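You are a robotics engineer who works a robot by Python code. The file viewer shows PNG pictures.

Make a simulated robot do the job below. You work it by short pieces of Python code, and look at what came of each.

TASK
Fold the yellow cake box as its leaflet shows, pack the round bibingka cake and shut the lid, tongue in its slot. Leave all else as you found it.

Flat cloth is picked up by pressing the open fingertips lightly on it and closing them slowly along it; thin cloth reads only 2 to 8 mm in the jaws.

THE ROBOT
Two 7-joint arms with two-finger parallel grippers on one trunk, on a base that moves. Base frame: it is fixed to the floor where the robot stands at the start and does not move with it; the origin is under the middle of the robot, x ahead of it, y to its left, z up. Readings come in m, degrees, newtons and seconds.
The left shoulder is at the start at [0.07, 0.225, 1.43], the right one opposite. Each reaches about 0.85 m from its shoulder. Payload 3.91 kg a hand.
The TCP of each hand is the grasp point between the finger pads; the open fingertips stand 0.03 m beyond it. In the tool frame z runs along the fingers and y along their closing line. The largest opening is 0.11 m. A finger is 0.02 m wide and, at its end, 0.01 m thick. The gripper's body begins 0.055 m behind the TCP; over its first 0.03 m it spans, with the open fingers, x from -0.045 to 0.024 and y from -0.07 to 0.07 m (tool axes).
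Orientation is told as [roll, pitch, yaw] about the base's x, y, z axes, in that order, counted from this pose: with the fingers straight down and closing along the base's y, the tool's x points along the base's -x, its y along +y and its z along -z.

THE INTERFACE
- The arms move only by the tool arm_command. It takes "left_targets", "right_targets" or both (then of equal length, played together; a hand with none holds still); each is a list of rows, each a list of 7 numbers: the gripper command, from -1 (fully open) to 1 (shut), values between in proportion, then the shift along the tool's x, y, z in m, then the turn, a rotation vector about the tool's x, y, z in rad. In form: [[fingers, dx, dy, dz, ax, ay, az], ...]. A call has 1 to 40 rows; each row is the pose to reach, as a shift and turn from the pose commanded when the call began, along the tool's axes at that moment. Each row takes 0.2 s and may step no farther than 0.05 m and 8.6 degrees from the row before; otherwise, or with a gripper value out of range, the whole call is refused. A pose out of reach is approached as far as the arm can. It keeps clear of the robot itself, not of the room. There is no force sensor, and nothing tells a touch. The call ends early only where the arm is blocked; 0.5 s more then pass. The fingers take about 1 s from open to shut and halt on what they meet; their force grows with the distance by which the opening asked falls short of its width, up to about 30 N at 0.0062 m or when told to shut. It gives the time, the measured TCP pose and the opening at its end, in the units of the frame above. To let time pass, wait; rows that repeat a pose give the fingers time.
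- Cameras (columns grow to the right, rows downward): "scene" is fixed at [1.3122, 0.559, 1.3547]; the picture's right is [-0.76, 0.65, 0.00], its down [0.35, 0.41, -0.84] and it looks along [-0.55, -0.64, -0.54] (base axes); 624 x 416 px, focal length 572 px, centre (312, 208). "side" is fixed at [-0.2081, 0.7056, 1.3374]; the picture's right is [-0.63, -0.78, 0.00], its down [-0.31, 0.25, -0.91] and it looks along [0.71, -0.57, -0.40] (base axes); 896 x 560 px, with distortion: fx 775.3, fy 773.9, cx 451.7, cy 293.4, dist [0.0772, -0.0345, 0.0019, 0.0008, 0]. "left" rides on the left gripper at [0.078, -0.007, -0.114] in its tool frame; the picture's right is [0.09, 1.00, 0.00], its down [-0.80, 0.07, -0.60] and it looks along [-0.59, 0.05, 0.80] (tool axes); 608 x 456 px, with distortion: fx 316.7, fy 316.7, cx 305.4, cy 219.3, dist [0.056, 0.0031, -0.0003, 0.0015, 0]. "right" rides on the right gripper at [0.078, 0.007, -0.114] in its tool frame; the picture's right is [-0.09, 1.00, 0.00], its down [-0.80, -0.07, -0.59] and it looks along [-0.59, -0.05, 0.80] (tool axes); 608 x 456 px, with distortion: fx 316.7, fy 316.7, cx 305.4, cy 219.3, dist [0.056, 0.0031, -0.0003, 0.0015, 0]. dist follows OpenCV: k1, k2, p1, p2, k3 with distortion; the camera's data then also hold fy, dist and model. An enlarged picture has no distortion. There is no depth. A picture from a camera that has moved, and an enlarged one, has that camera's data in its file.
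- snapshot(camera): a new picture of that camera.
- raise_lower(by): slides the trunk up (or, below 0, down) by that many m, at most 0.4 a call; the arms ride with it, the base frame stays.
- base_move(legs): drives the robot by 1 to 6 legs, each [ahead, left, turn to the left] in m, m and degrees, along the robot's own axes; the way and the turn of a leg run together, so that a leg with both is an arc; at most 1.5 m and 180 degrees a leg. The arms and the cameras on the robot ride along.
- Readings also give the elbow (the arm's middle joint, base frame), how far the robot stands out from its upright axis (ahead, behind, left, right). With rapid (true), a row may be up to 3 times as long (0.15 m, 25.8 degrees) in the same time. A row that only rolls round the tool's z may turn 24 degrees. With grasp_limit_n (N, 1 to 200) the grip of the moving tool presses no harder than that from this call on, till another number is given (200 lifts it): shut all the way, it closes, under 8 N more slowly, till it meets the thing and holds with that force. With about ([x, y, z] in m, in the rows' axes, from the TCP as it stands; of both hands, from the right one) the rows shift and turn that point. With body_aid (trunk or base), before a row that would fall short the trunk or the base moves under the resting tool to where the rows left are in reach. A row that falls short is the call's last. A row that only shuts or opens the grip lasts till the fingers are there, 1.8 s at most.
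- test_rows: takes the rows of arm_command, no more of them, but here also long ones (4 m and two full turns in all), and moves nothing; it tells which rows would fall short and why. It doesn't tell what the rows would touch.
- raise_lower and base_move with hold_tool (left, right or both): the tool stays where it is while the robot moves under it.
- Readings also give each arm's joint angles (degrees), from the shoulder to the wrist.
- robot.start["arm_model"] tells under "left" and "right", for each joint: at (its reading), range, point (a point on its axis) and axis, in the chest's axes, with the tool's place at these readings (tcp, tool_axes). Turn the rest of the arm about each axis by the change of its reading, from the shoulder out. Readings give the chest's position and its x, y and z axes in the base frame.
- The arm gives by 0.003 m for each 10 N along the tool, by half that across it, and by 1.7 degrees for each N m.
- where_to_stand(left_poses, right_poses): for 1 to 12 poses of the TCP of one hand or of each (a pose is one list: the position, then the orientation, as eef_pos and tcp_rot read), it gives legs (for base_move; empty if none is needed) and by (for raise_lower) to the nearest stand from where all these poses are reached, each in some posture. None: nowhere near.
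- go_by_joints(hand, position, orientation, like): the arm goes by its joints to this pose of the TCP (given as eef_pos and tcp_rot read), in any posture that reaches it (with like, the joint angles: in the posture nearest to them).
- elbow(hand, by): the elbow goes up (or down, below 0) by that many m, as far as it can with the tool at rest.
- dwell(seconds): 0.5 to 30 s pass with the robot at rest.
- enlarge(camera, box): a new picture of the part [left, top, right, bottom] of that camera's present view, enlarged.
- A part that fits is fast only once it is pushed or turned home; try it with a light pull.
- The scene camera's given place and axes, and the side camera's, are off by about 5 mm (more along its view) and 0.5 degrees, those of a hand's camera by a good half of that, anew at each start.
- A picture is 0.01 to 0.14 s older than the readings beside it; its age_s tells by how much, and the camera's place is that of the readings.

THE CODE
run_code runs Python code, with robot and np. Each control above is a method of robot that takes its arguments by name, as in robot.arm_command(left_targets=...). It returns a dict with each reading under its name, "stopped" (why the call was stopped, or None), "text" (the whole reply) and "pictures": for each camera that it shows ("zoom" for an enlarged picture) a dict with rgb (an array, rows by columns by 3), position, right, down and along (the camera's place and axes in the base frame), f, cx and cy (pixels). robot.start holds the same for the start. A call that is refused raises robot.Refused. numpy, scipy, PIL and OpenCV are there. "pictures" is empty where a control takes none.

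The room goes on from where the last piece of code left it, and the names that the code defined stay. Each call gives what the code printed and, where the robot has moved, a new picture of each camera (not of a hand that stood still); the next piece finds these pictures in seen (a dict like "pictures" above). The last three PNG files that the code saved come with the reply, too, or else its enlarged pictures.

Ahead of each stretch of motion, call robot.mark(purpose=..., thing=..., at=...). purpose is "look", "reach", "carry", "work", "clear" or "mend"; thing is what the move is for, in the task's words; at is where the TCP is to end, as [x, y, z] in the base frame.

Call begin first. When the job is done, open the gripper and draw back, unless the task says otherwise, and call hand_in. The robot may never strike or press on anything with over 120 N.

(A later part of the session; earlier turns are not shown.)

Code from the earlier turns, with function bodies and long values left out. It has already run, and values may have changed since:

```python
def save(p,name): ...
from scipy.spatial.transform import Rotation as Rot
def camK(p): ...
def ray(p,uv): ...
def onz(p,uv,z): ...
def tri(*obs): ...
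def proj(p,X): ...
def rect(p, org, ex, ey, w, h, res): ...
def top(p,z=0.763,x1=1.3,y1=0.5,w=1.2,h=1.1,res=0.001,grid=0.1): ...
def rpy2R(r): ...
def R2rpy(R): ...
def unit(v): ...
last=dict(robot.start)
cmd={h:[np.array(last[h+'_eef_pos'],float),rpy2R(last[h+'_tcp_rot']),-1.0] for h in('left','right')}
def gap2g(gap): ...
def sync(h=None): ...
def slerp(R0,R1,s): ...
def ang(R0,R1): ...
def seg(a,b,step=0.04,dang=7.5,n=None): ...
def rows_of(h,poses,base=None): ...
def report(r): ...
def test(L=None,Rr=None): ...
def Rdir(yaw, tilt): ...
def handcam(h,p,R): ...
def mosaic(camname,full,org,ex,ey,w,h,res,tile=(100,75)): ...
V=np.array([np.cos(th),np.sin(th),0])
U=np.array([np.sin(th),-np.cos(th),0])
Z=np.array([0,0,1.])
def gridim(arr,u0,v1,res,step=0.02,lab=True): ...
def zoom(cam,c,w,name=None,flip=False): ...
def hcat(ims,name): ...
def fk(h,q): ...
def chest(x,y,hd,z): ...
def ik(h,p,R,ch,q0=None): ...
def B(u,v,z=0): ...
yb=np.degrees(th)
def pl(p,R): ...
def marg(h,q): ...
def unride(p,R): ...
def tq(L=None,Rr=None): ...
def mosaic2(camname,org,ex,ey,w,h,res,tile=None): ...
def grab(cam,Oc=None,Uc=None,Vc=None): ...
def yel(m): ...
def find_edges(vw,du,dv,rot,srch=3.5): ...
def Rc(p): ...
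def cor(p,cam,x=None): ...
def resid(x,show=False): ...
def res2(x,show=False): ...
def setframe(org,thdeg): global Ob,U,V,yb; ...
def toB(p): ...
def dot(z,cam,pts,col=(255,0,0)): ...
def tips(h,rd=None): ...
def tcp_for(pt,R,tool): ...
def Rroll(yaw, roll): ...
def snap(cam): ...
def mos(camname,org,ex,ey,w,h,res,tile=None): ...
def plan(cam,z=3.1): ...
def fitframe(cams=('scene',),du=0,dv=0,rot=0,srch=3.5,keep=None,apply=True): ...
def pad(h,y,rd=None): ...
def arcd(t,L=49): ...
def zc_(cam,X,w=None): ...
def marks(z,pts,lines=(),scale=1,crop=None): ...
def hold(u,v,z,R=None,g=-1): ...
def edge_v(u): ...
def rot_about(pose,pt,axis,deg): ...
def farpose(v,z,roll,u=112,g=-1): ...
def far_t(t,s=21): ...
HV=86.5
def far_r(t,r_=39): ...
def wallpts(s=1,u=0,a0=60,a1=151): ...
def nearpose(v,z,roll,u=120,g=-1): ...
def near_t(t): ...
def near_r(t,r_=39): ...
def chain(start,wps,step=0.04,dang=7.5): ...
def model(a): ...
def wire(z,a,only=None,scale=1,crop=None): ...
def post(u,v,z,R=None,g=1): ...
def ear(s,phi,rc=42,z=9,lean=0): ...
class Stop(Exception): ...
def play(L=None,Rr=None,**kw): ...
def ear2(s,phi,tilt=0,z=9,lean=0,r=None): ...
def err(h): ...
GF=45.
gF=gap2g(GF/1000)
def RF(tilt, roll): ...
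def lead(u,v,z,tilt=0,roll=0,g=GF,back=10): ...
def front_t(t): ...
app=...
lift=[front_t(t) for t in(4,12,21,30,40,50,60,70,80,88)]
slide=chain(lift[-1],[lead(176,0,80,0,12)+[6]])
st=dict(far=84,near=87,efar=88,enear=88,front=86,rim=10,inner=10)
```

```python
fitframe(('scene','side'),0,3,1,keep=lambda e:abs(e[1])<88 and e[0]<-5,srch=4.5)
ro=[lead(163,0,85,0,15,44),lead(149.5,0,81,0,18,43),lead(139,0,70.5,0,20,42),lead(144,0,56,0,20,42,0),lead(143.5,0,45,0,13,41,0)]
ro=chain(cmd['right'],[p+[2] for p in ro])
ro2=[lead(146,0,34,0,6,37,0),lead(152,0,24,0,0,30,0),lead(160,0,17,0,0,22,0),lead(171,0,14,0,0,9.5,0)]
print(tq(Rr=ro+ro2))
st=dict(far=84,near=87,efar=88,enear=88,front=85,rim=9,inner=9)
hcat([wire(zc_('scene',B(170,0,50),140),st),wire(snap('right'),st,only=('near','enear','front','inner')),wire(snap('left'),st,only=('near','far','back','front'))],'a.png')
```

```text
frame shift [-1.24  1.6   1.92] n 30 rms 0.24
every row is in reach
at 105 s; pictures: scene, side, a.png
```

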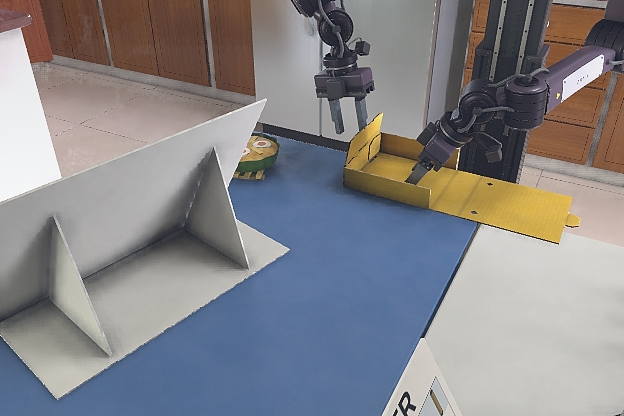

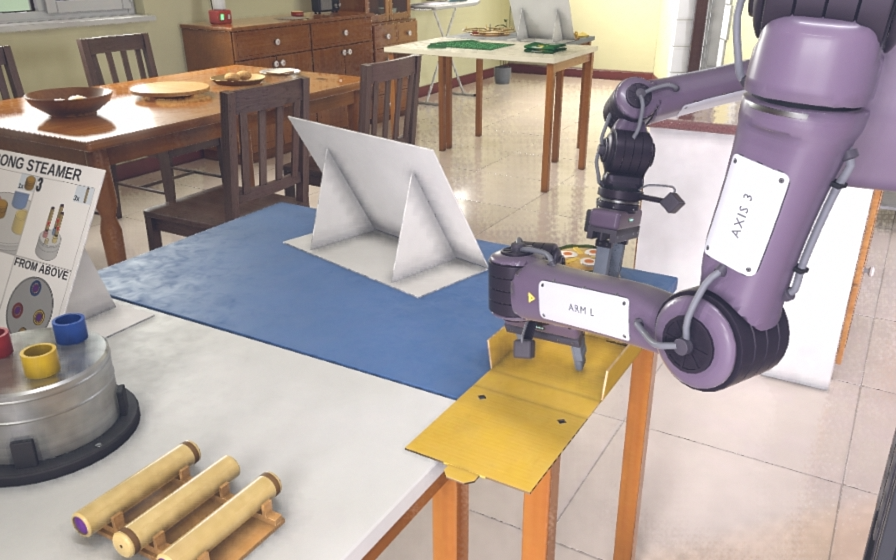

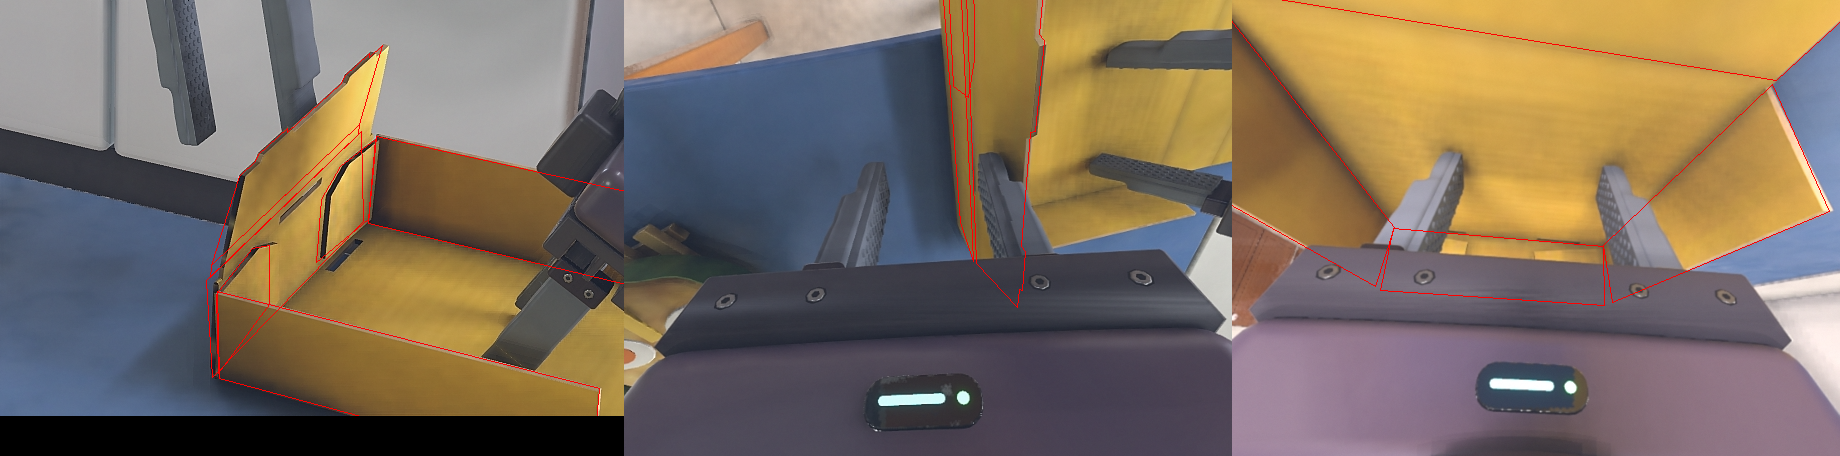

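```python
ro=[lead(163,0,85,0,15),lead(149.5,0,81,0,18),lead(139,0,70.5,0,20),lead(143,0,56,0,20,45,0)]
ro=chain(cmd['right'],[p+[2] for p in ro])
robot.mark(purpose='work',thing='front flap of the cake box',at=[float(v) for v in ro[-1][0]])
r=play(Rr=ro)
st=dict(far=86,near=88,efar=90,enear=90,front=86,rim=45,inner=45)
hcat([wire(zc_('scene',B(160,0,45),130),st),wire(snap('right'),st,only=('near','enear','front','inner'))],'a.png')
```

```text
t 106.8 stopped None
left [ 0.4951 -0.0612  0.7945] [0.3, -30.2, -66.3] gap 0.0691 err mm [ 2.7 -0.3  6.8] deg 0.6 [4.7, 0.4, -25.3, 80.3, -57.1, -54.8, -7.1]
right [ 0.528  -0.1798  0.8377] [20.4, 0.1, 20.7] gap 0.0449 err mm [ 1.1 -1.   1.2] deg 0.4 [20.7, 55.0, -47.4, 103.8, -65.4, -18.9, 115.9]
at 107 s; pictures: scene, right, side, a.png
```

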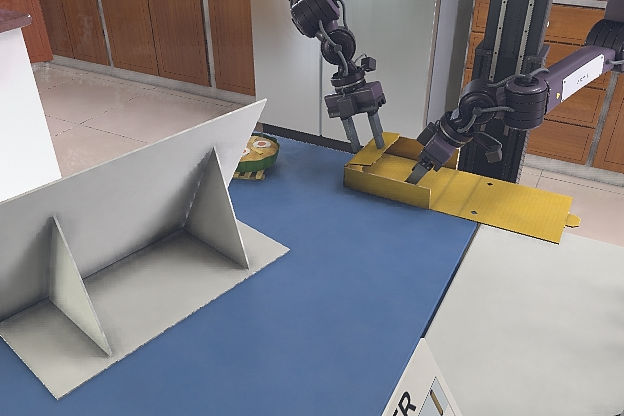

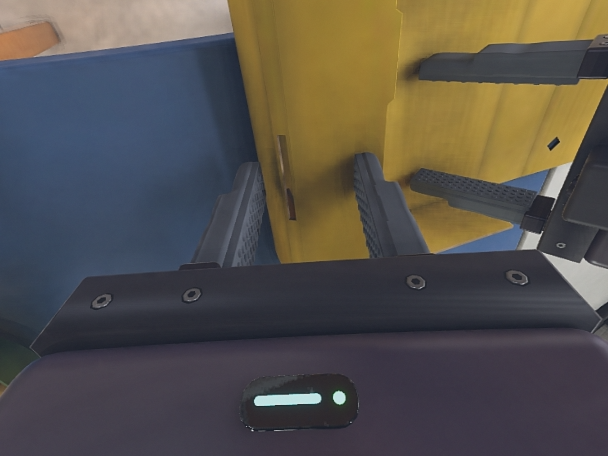

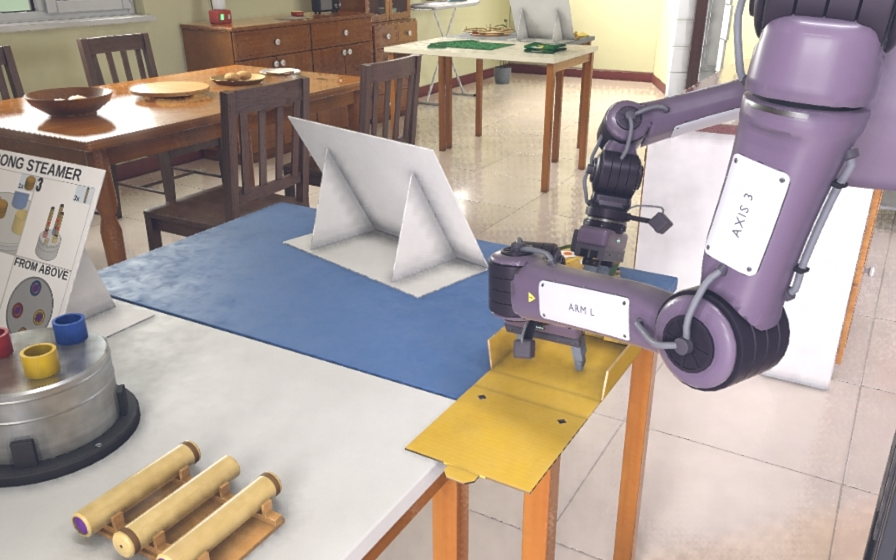

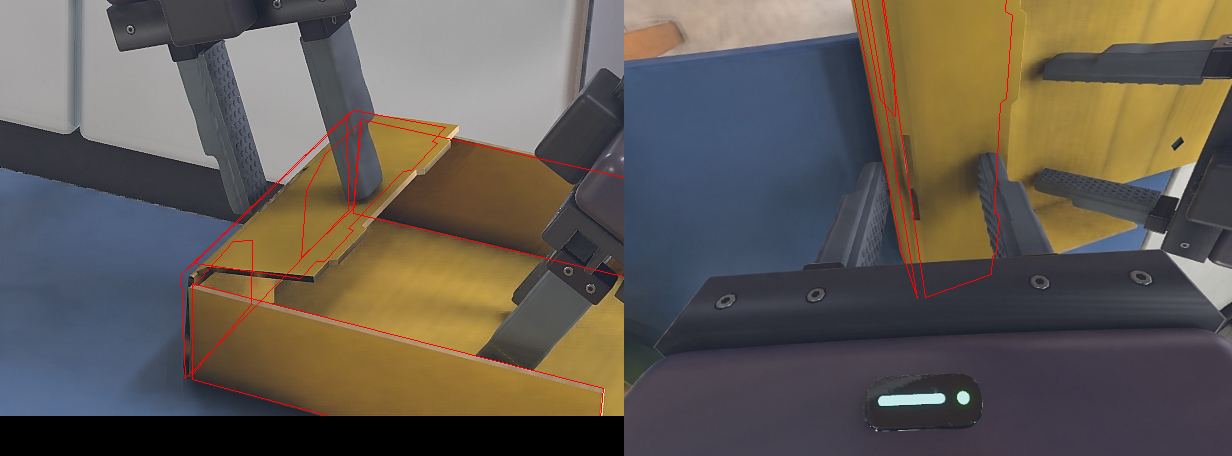

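```python
ro2=chain(cmd['right'],[lead(141.5,0,45,0,11,45,0)+[2],lead(145,0,33,0,2,37,0)+[3],lead(152,0,23,0,0,29.5,0)+[2],lead(158,0,18,0,0,23.5,0)+[2]])
print(tq(Rr=ro2))
robot.mark(purpose='work',thing='front flap of the cake box',at=[float(v) for v in ro2[-1][0]])
r=play(Rr=ro2)
st=dict(far=88,near=89,efar=90,enear=90,front=90,rim=80,inner=78)
hcat([wire(zc_('scene',B(160,0,35),120),st),snap('right')['rgb'],zc_('left',B(165,0,3),200)['rgb']],'a.png')
```

```text
every row is in reach
t 109.4 stopped None
left [ 0.4951 -0.0612  0.7945] [0.1, -30.2, -66.3] gap 0.0692 err mm [ 2.7 -0.3  6.8] deg 0.5 [4.8, 0.4, -25.3, 80.2, -57.0, -54.8, -7.2]
right [ 0.5269 -0.1762  0.8131] [0.3, -0.1, 20.6] gap 0.02 err mm [ 1.6 -1.8  5.1] deg 0.3 [35.3, 45.2, -65.9, 98.9, -75.1, -37.8, 131.8]
at 110 s; pictures: scene, right, side, a.png
```

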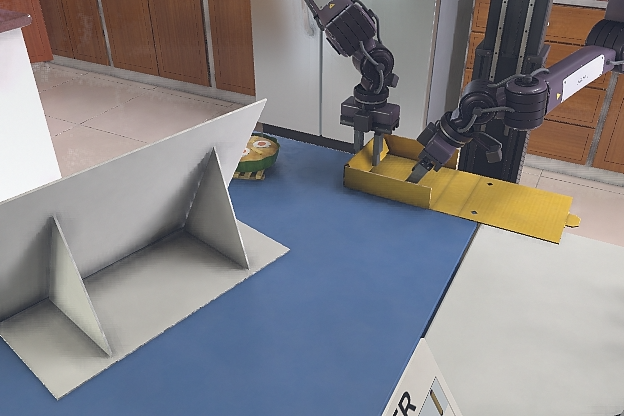

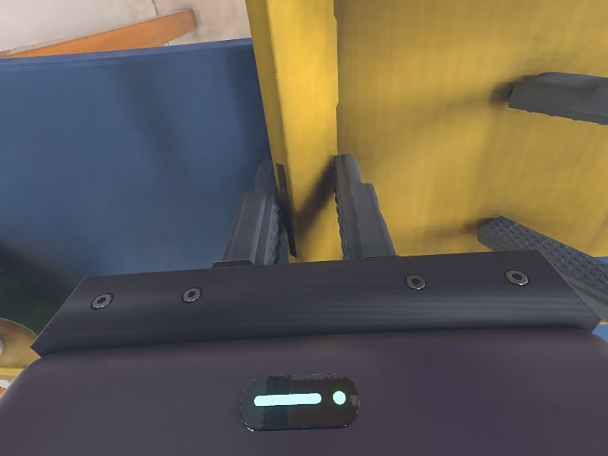

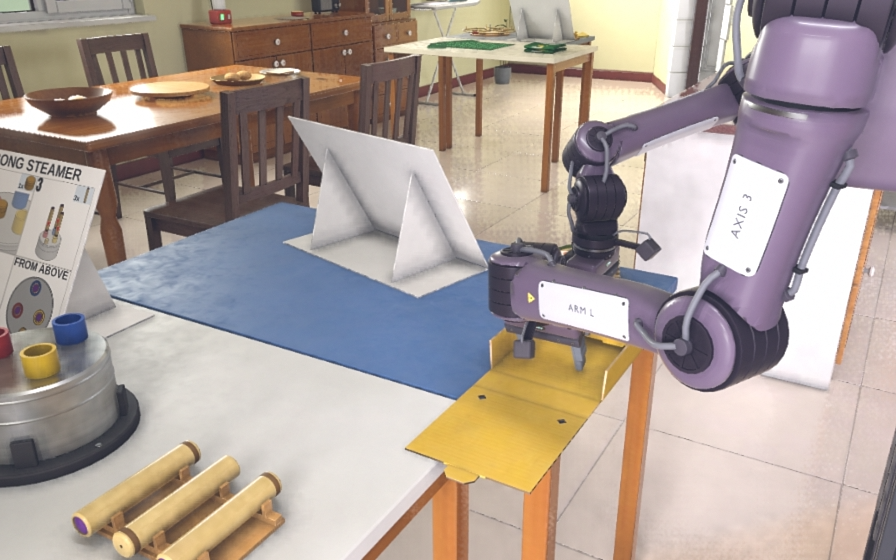

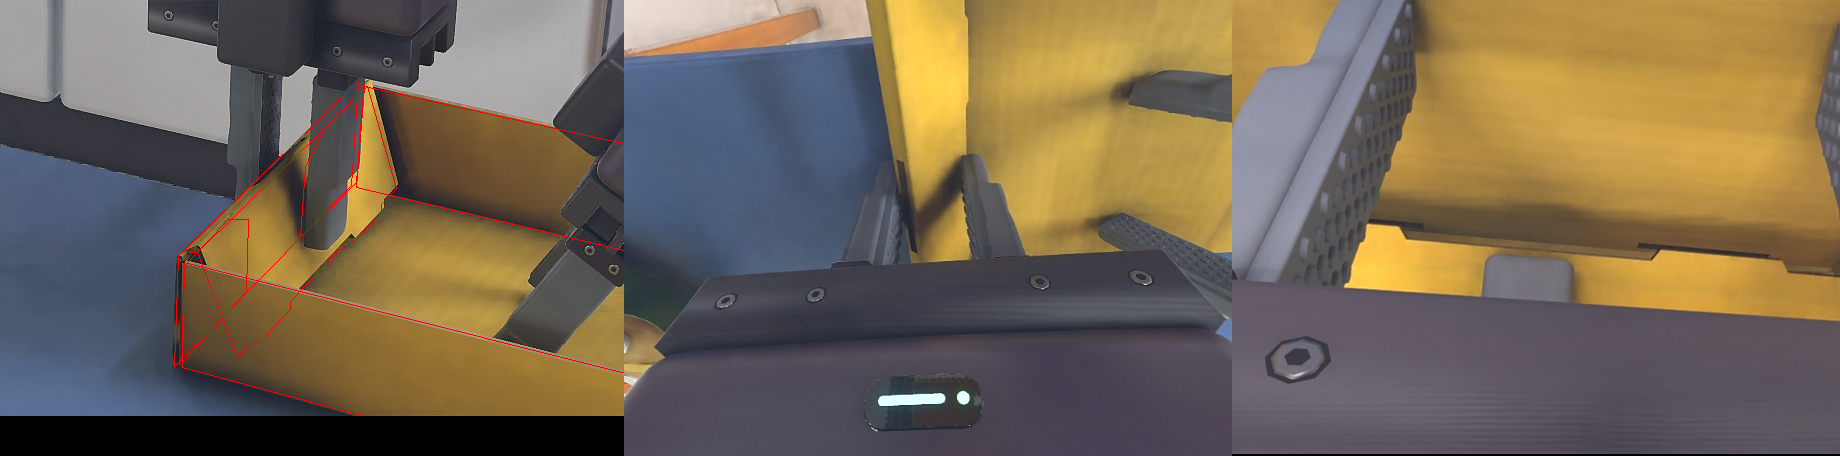

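```python
tg=lead(171.2,0,18,0,0,9.5,0);tg[2]=1
a=lead(165,0,18,0,0,16,0)
Rp=[a,[0.5*(a[0]+tg[0]),tg[1],1],tg,tg,tg]
robot.mark(purpose='work',thing='front flap of the cake box',at=[float(v) for v in tg[0]])
r=play(Rr=Rp);print(toB(r['right_eef_pos']))
st=dict(far=88,near=89,efar=90,enear=90,front=90,rim=90,inner=90)
hcat([wire(zc_('scene',B(160,0,35),110),st),zc_('right',B(172,-30,20),260)['rgb'],zc_('left',B(170,0,3),180)['rgb']],'a.png')
```

```text
t 110.8 stopped None
left [ 0.495  -0.0612  0.7945] [0.1, -30.2, -66.3] gap 0.0692 err mm [ 2.6 -0.3  6.8] deg 0.5 [4.7, 0.5, -25.4, 80.4, -57.0, -54.8, -7.2]
right [ 0.5292 -0.1811  0.8085] [0.0, 0.1, 20.4] gap 0.0083 err mm [ 1.7 -0.9  0.5] deg 0.2 [35.0, 45.6, -66.1, 98.5, -74.4, -37.8, 130.8]
[177.4   1.3  48.5]
at 111 s; pictures: scene, right, side, a.png
```

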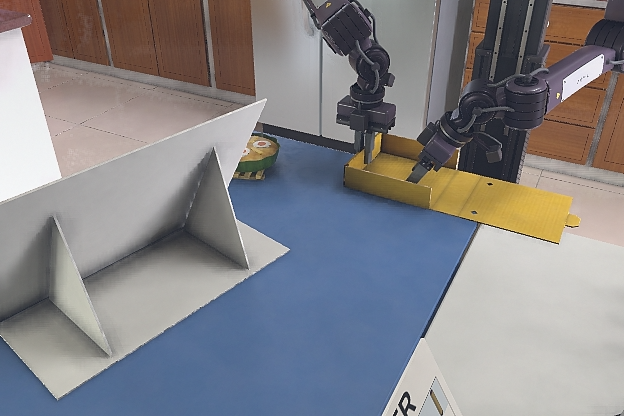

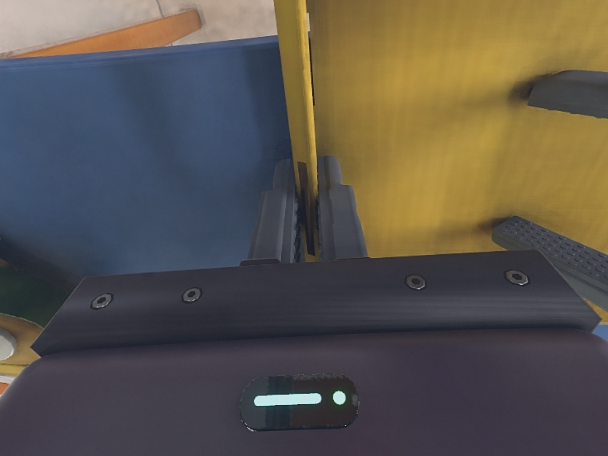

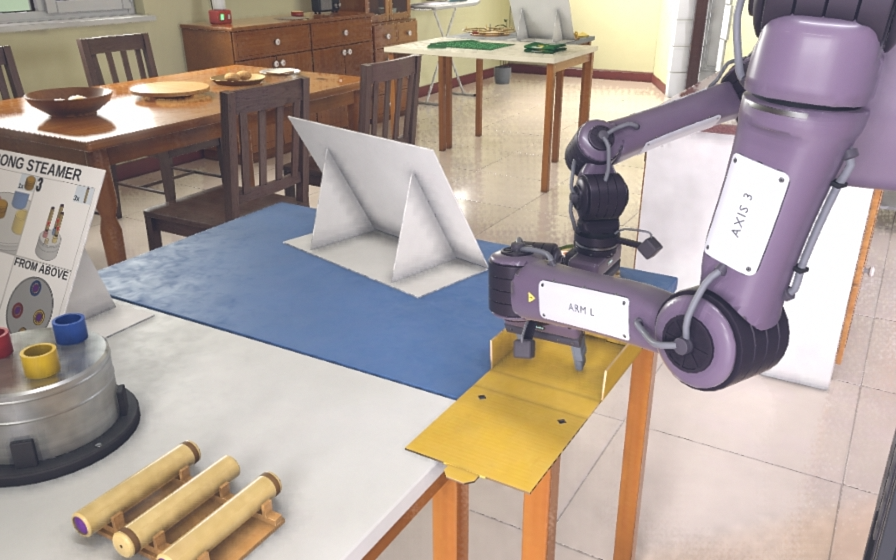

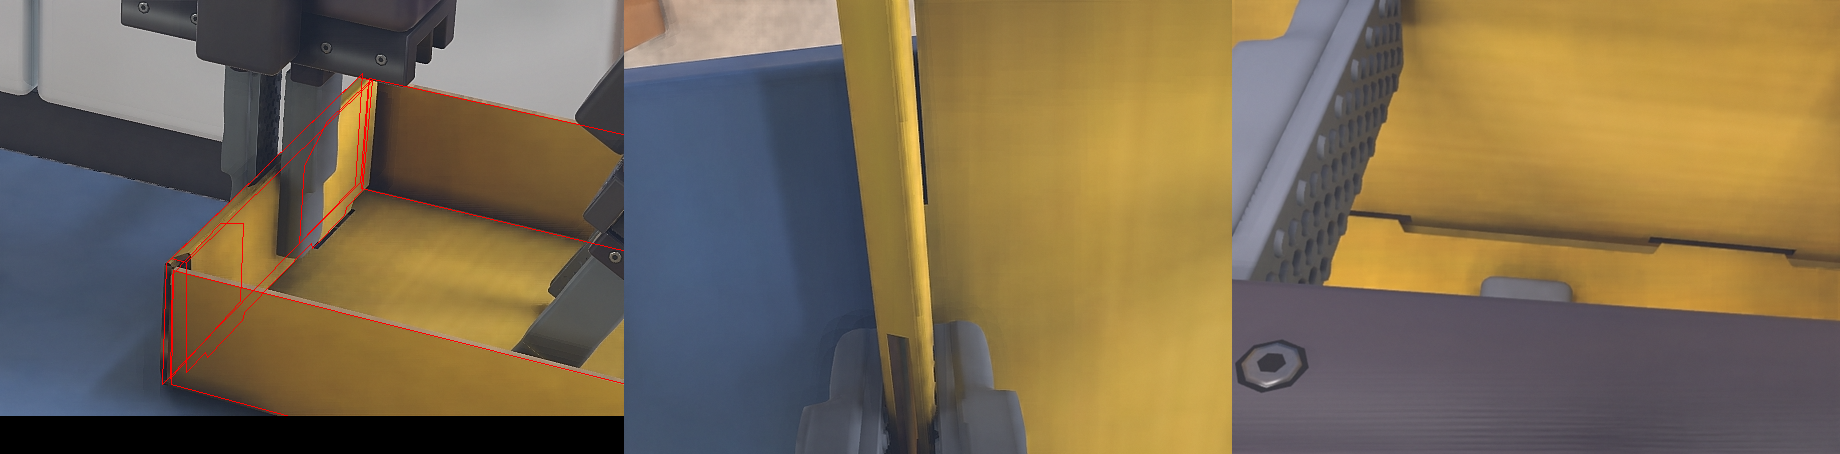

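```python
za_=zc_('left',B(171,35,3),102);zb_=zc_('scene',B(171,-45,10),104);zc2=zc_('scene',B(176,86,45),104)
pts=[B(170.8,v,3) for v in(29,66,-29,-66)]
hcat([marks(za_,pts,scale=1),marks(zb_,[],scale=3,crop=(B(171,-45,6),80)),marks(zc2,[],scale=4,crop=(B(176,86,45),60))],'a.png')
```

```text
at 111 s; pictures: a.png
```

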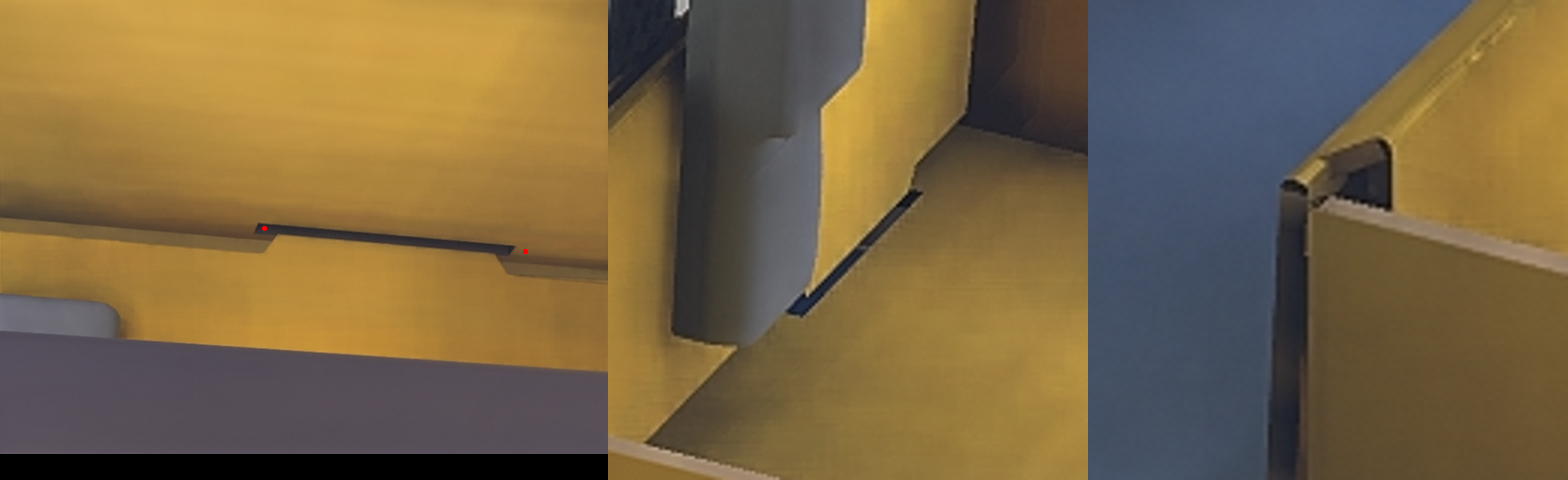

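```python
p,R,g=cmd['right']
Rp=[[p-dz*Z,R,1] for dz in(0.002,0.004,0.006,0.008)]
robot.mark(purpose='work',thing='front flap of the cake box',at=[float(v) for v in Rp[-1][0]])
r=play(Rr=Rp);print(toB(r['right_eef_pos']))
def tabview(name='a.png'):
    za_=zc_('left',B(171,35,3),102);zb_=zc_('scene',B(171,-45,10),104);zc2=zc_('scene',B(176,86,45),104)
    hcat([za_['rgb'],marks(zb_,[],scale=3,crop=(B(171,-45,6),80)),marks(zc2,[],scale=4,crop=(B(176,86,45),60))],name)
tabview()
```

```text
t 111.9 stopped None
left [ 0.495  -0.0611  0.7945] [0.4, -30.2, -66.5] gap 0.0692 err mm [ 2.6 -0.2  6.8] deg 0.6 [5.0, 0.4, -25.4, 79.9, -56.9, -54.6, -7.4]
right [ 0.5292 -0.1811  0.8083] [-0.1, 0.1, 20.6] gap 0.0083 err mm [ 1.7 -0.9  8.3] deg 0.1 [35.0, 45.4, -66.0, 97.9, -74.3, -37.7, 130.3]
[177.4   1.3  48.3]
at 112 s; pictures: scene, side, a.png
```

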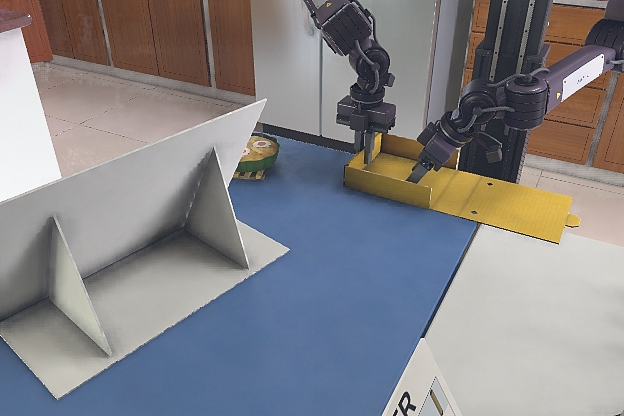

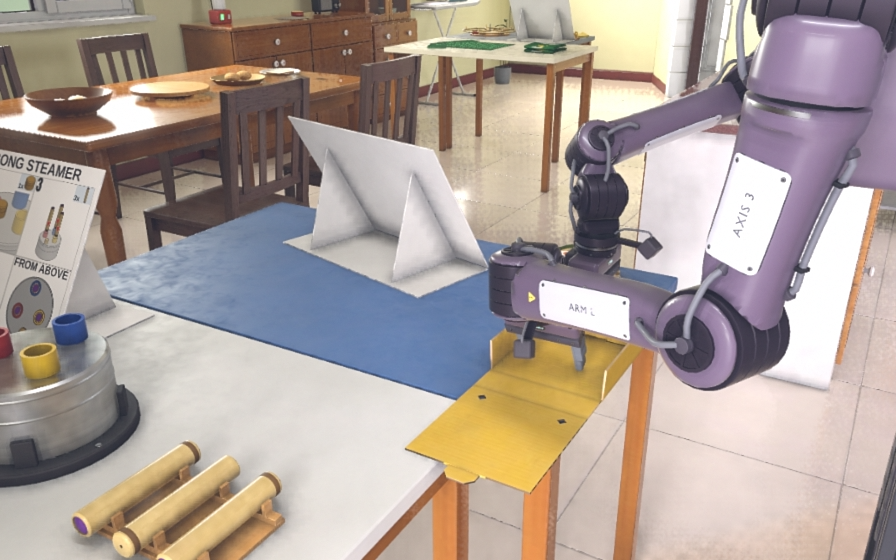

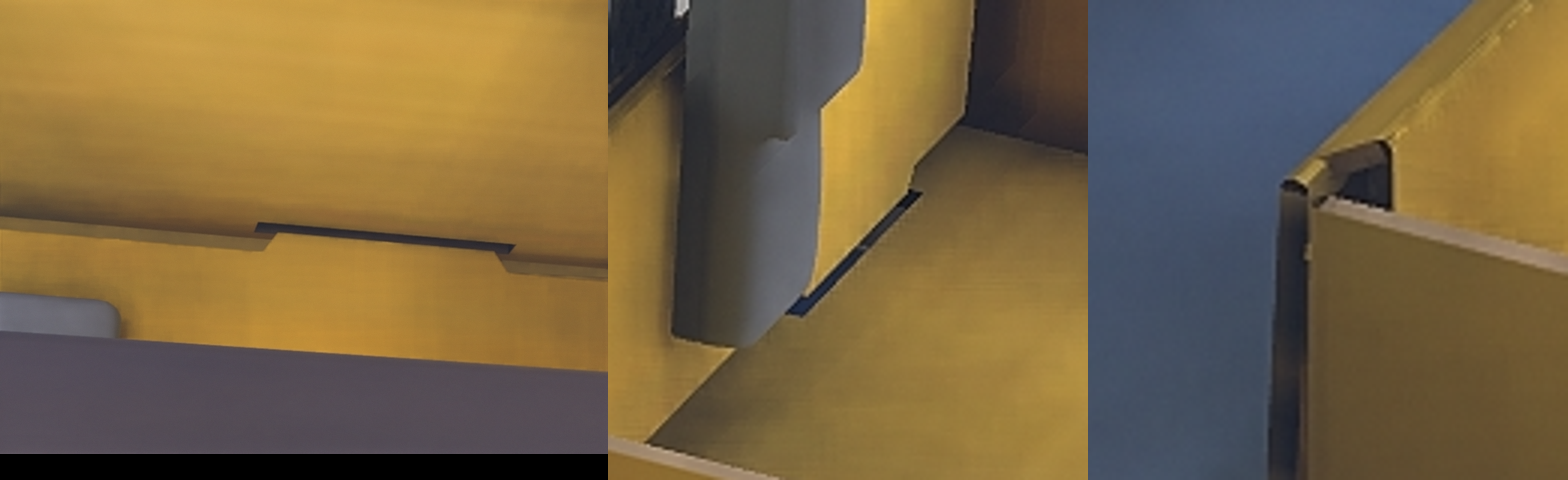

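```python
z1=marks(zc_('side',B(0,0,25),180),[B(0,s*(HV+47.5*np.cos(a)),1.5+47.5*np.sin(a)) for s in(1,-1) for a in np.radians([80,85,90,95])]+[B(0,HV,1.5),B(0,-HV,1.5)])
z2=zc_('right',B(176,-75,48),110)['rgb']
z3=marks(zc_('scene',B(176,-84,45),104),[],scale=4,crop=(B(176,-84,45),55))
hcat([z1,z2],'a.png')
st=dict(far=88,near=89,efar=90,enear=90,front=90,rim=52,inner=128)
z=zc_('scene',B(176,86,30),104)
hcat([marks(z,[],scale=5,crop=(B(176,86,28),75)),wire(z,st,scale=5,crop=(B(176,86,28),75)),z3],'b.png')
```

```text
at 112 s; pictures: a.png, b.png
```

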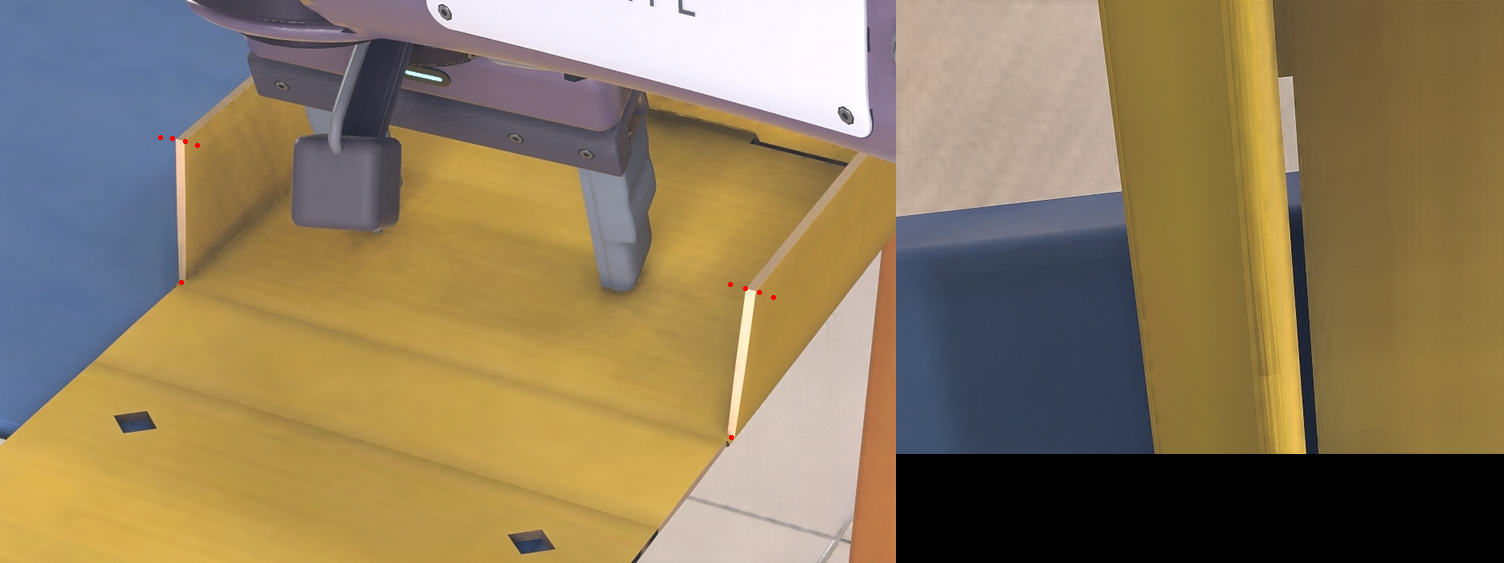

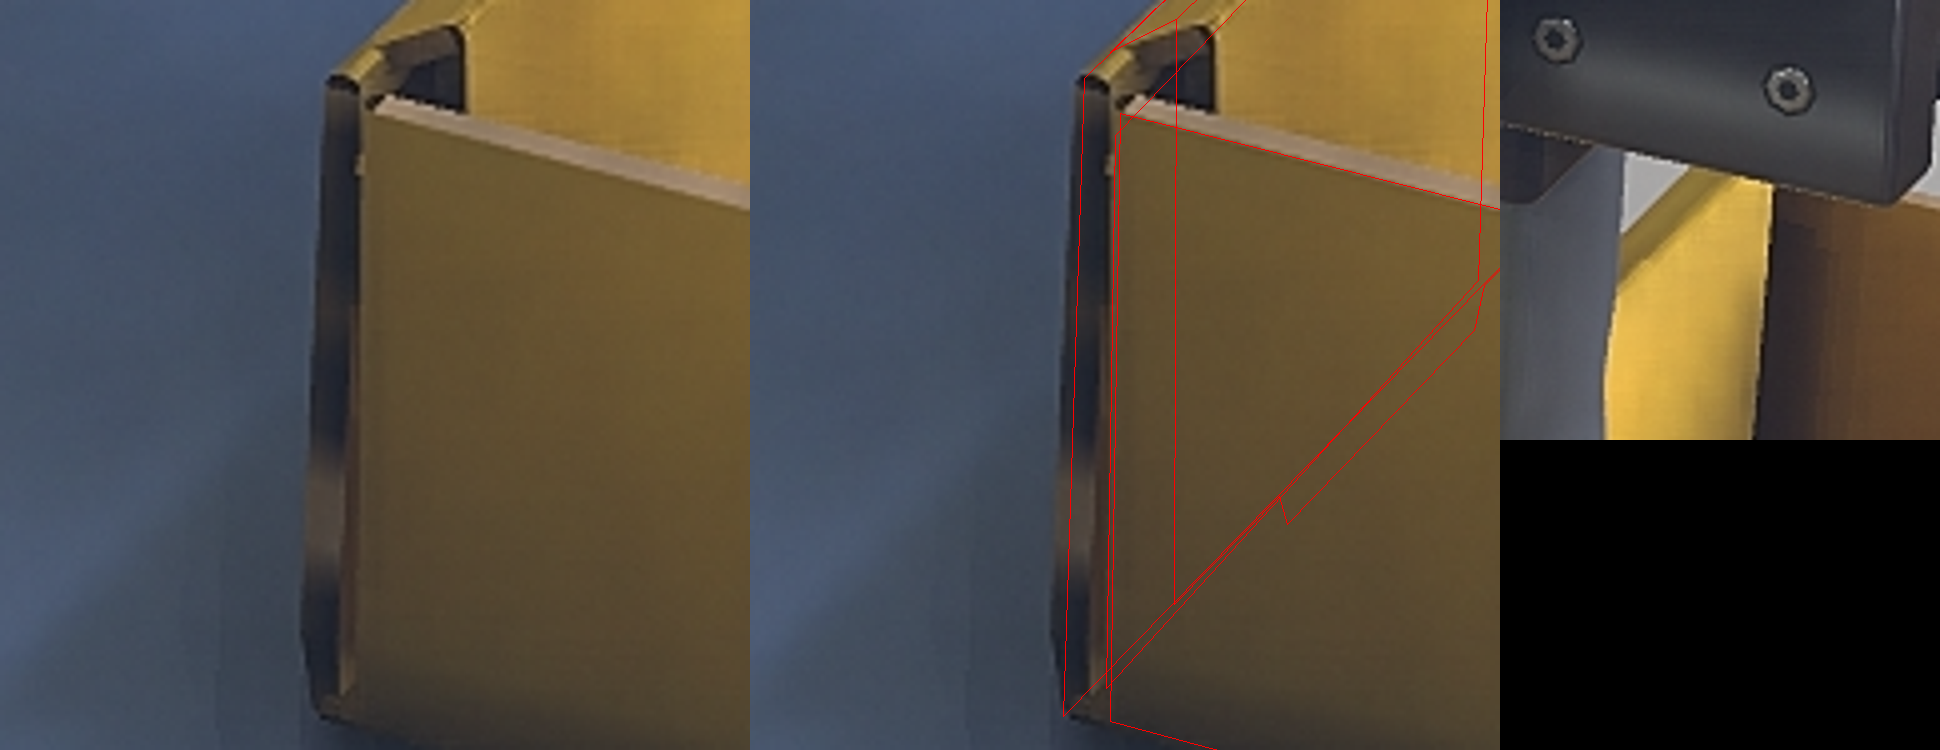

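```python
p,R,g=cmd['right']
Rp=[[p-dz*Z,R,1] for dz in(0.002,0.004,0.006)]
robot.mark(purpose='work',thing='front flap of the cake box',at=[float(v) for v in Rp[-1][0]])
try:
    r=play(Rr=Rp)
except Stop as e: print('stop',e)
print(toB(last['right_eef_pos']))
tabview()
```

```text
t 113.0 stopped None
left [ 0.4949 -0.0611  0.7945] [0.4, -30.2, -66.5] gap 0.0692 err mm [ 2.5 -0.2  6.8] deg 0.6 [5.1, 0.3, -25.3, 79.7, -56.9, -54.6, -7.4]
right [ 0.5276 -0.1821  0.8058] [-0.1, 0.0, 20.6] gap 0.0083 err mm [ 0.1 -1.9 11.8] deg 0.1 [34.8, 45.3, -66.0, 97.5, -73.8, -37.7, 129.7]
[177.7  -0.5  45.8]
at 113 s; pictures: scene, side, a.png
```

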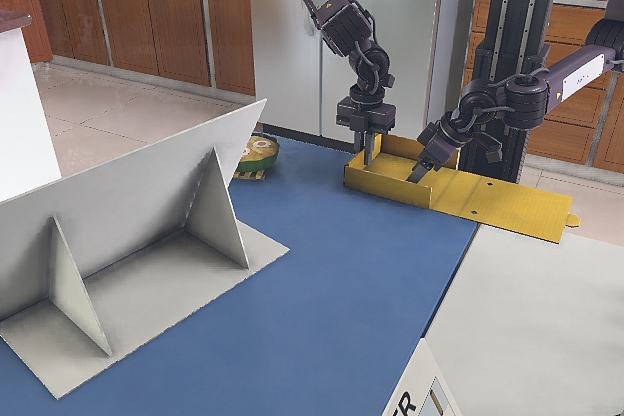

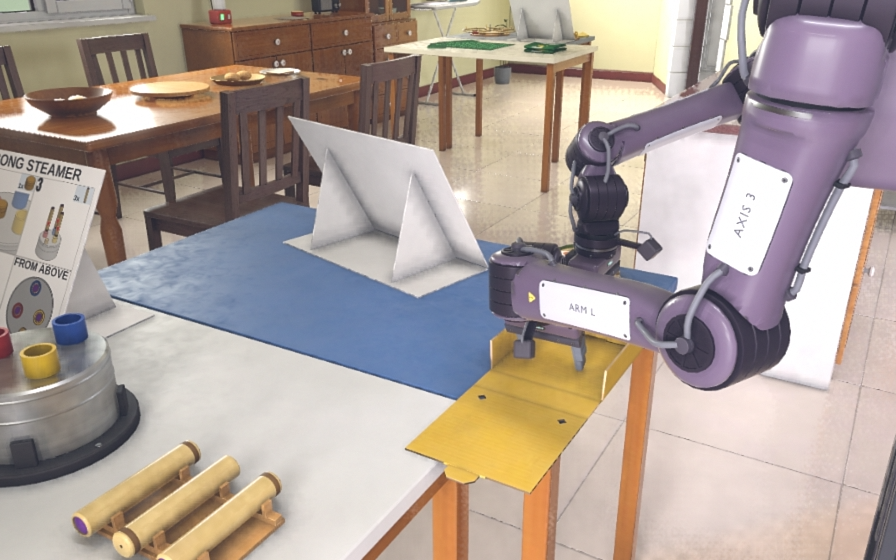

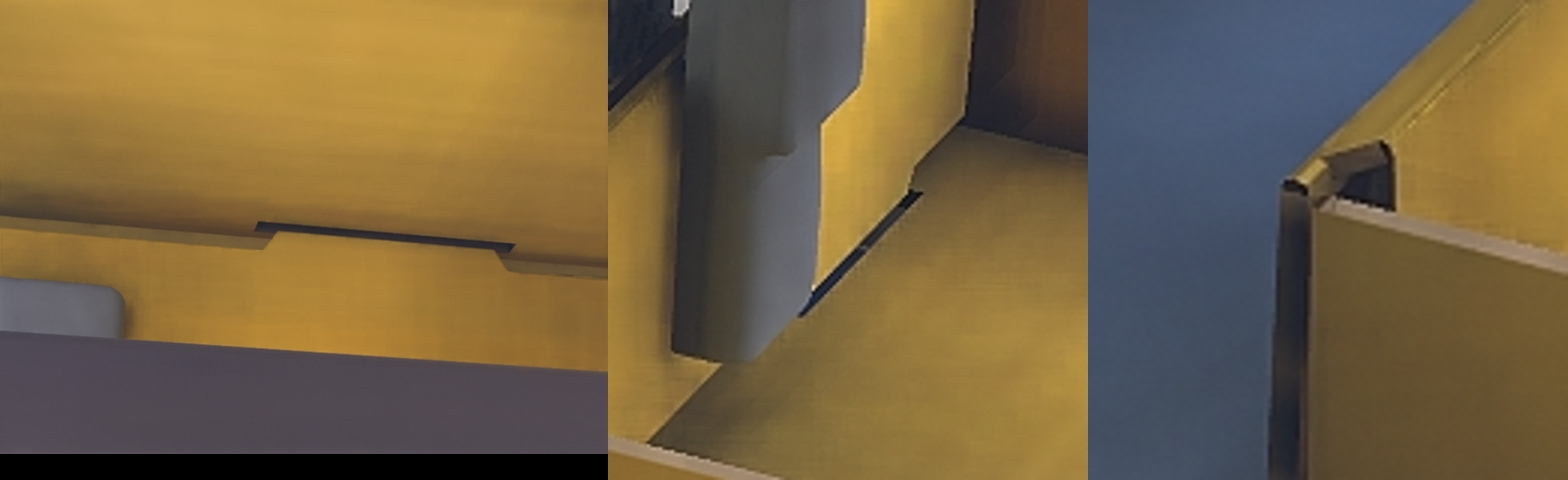

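```python
p,R,g=cmd['right']
Rp=[[p+0.005*Z,R,1]]*3
robot.mark(purpose='work',thing='front flap of the cake box',at=[float(v) for v in Rp[-1][0]])
try:
    r=play(Rr=Rp,grasp_limit_n=14)
except Stop as e: print('stop',e)
print(toB(last['right_eef_pos']))
tabview()
```

```text
t 113.9 stopped None
left [ 0.4949 -0.0611  0.7945] [0.1, -30.1, -66.3] gap 0.0692 err mm [ 2.5 -0.2  6.8] deg 0.4 [4.8, 0.4, -25.3, 80.1, -57.0, -54.8, -7.2]
right [ 0.5284 -0.1815  0.8055] [-0.2, 0.2, 20.5] gap 0.0091 err mm [ 0.9 -1.3  6.5] deg 0.3 [34.7, 45.3, -66.1, 97.5, -73.7, -38.0, 129.9]
[177.5   0.4  45.5]
at 114 s; pictures: scene, side, a.png
```

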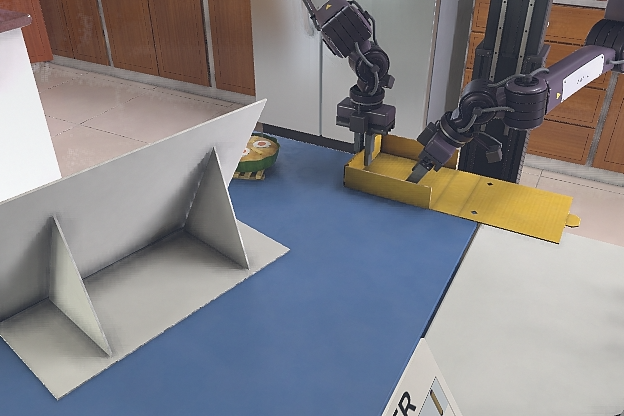

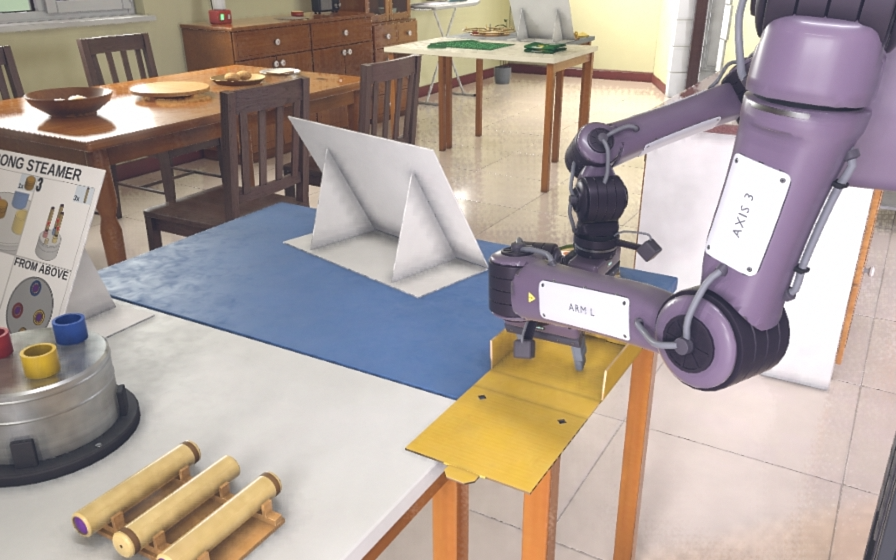

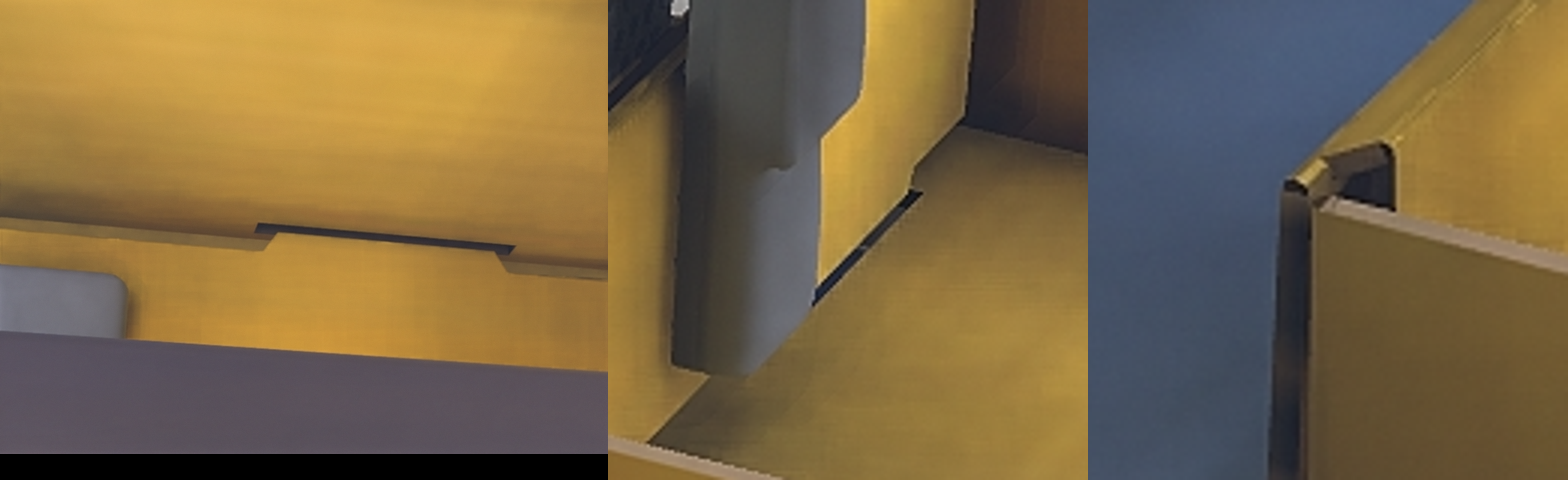

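```python
p,R,g=cmd['right']
Rp=[[p+0.001*Z,R,gap2g(0.0102)]]*3
robot.mark(purpose='work',thing='front flap of the cake box',at=[float(v) for v in Rp[-1][0]])
try:
    r=play(Rr=Rp,grasp_limit_n=200)
except Stop as e: print('stop',e)
print(toB(last['right_eef_pos']))
tabview()
```

```text
t 115.2 stopped None
left [ 0.4949 -0.0612  0.7945] [0.1, -30.1, -66.3] gap 0.0692 err mm [ 2.5 -0.3  6.8] deg 0.4 [4.7, 0.5, -25.4, 80.4, -57.0, -54.8, -7.1]
right [ 0.5279 -0.1816  0.8003] [0.2, 0.0, 20.4] gap 0.0094 err mm [ 0.4 -1.4  0.3] deg 0.3 [34.1, 45.5, -66.2, 97.5, -72.4, -38.0, 129.0]
[177.4  -0.1  40.3]
at 115 s; pictures: scene, right, side, a.png
```

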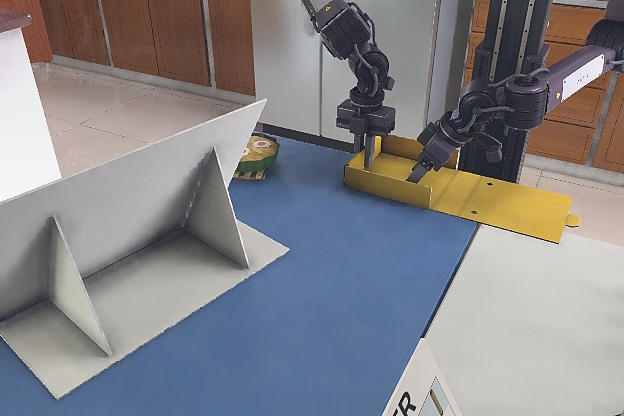

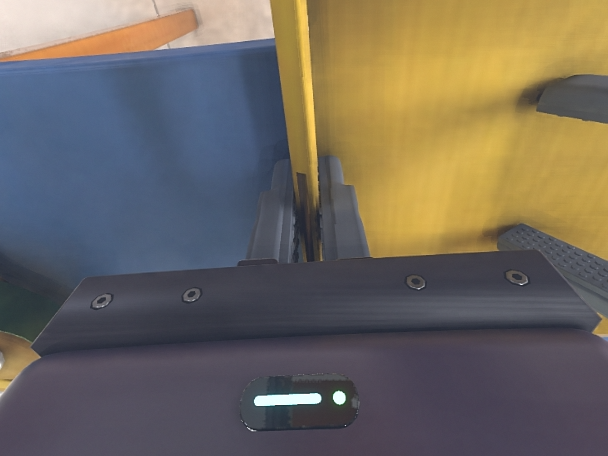

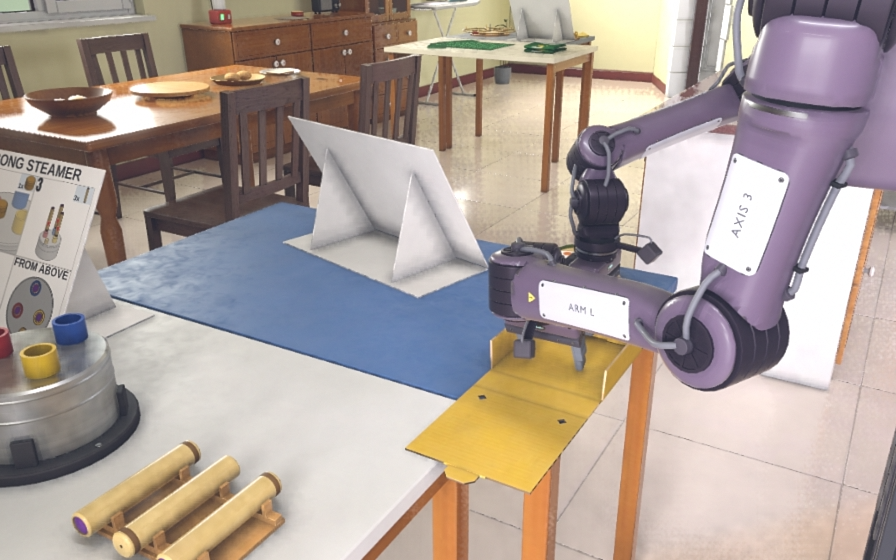

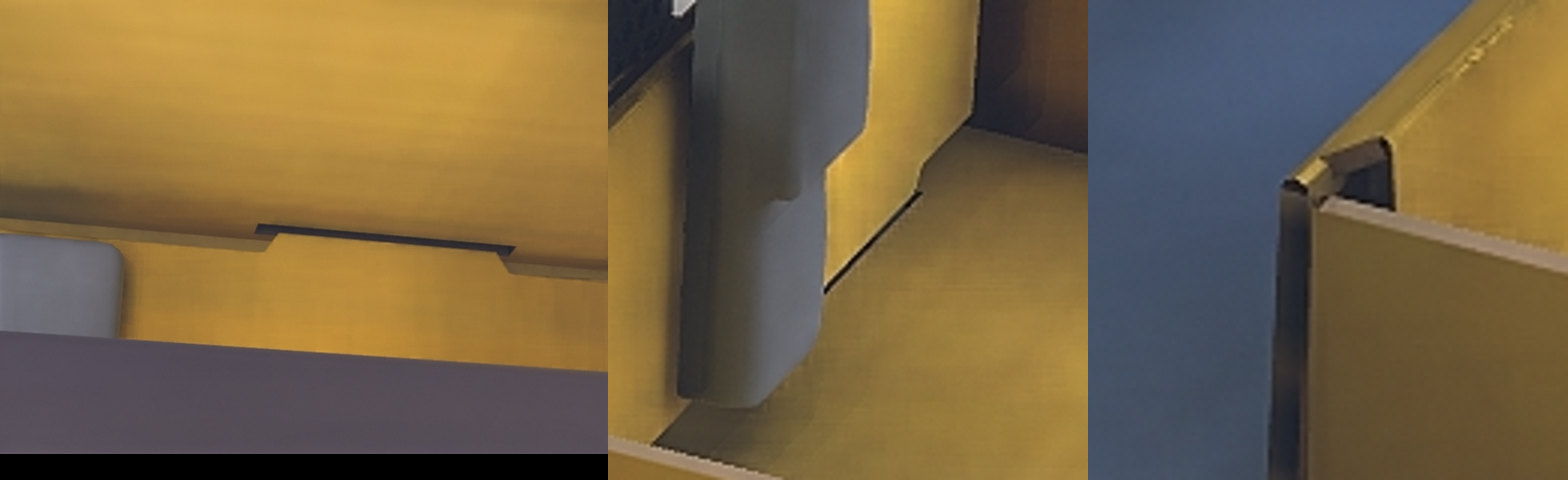

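```python
p,R,g=cmd['right']
Rp=[[p-0.0025*U+0.002*Z,R,gap2g(0.016)]]*3
robot.mark(purpose='work',thing='front flap of the cake box',at=[float(v) for v in Rp[-1][0]])
try:
    r=play(Rr=Rp)
except Stop as e: print('stop',e)
print(toB(last['right_eef_pos']))
tabview()
```

```text
t 116.7 stopped None
left [ 0.4949 -0.0611  0.7945] [0.1, -30.4, -66.4] gap 0.0692 err mm [ 2.5 -0.2  6.8] deg 0.6 [4.7, 0.4, -25.4, 80.4, -57.0, -54.8, -7.2]
right [ 0.5257 -0.1773  0.8021] [0.2, 0.1, 20.4] gap 0.0174 err mm [-0.9  0.6  0.1] deg 0.3 [34.4, 45.0, -66.1, 97.4, -73.0, -38.0, 129.6]
[172.6  -0.6  42.1]
at 117 s; pictures: scene, right, side, a.png
```

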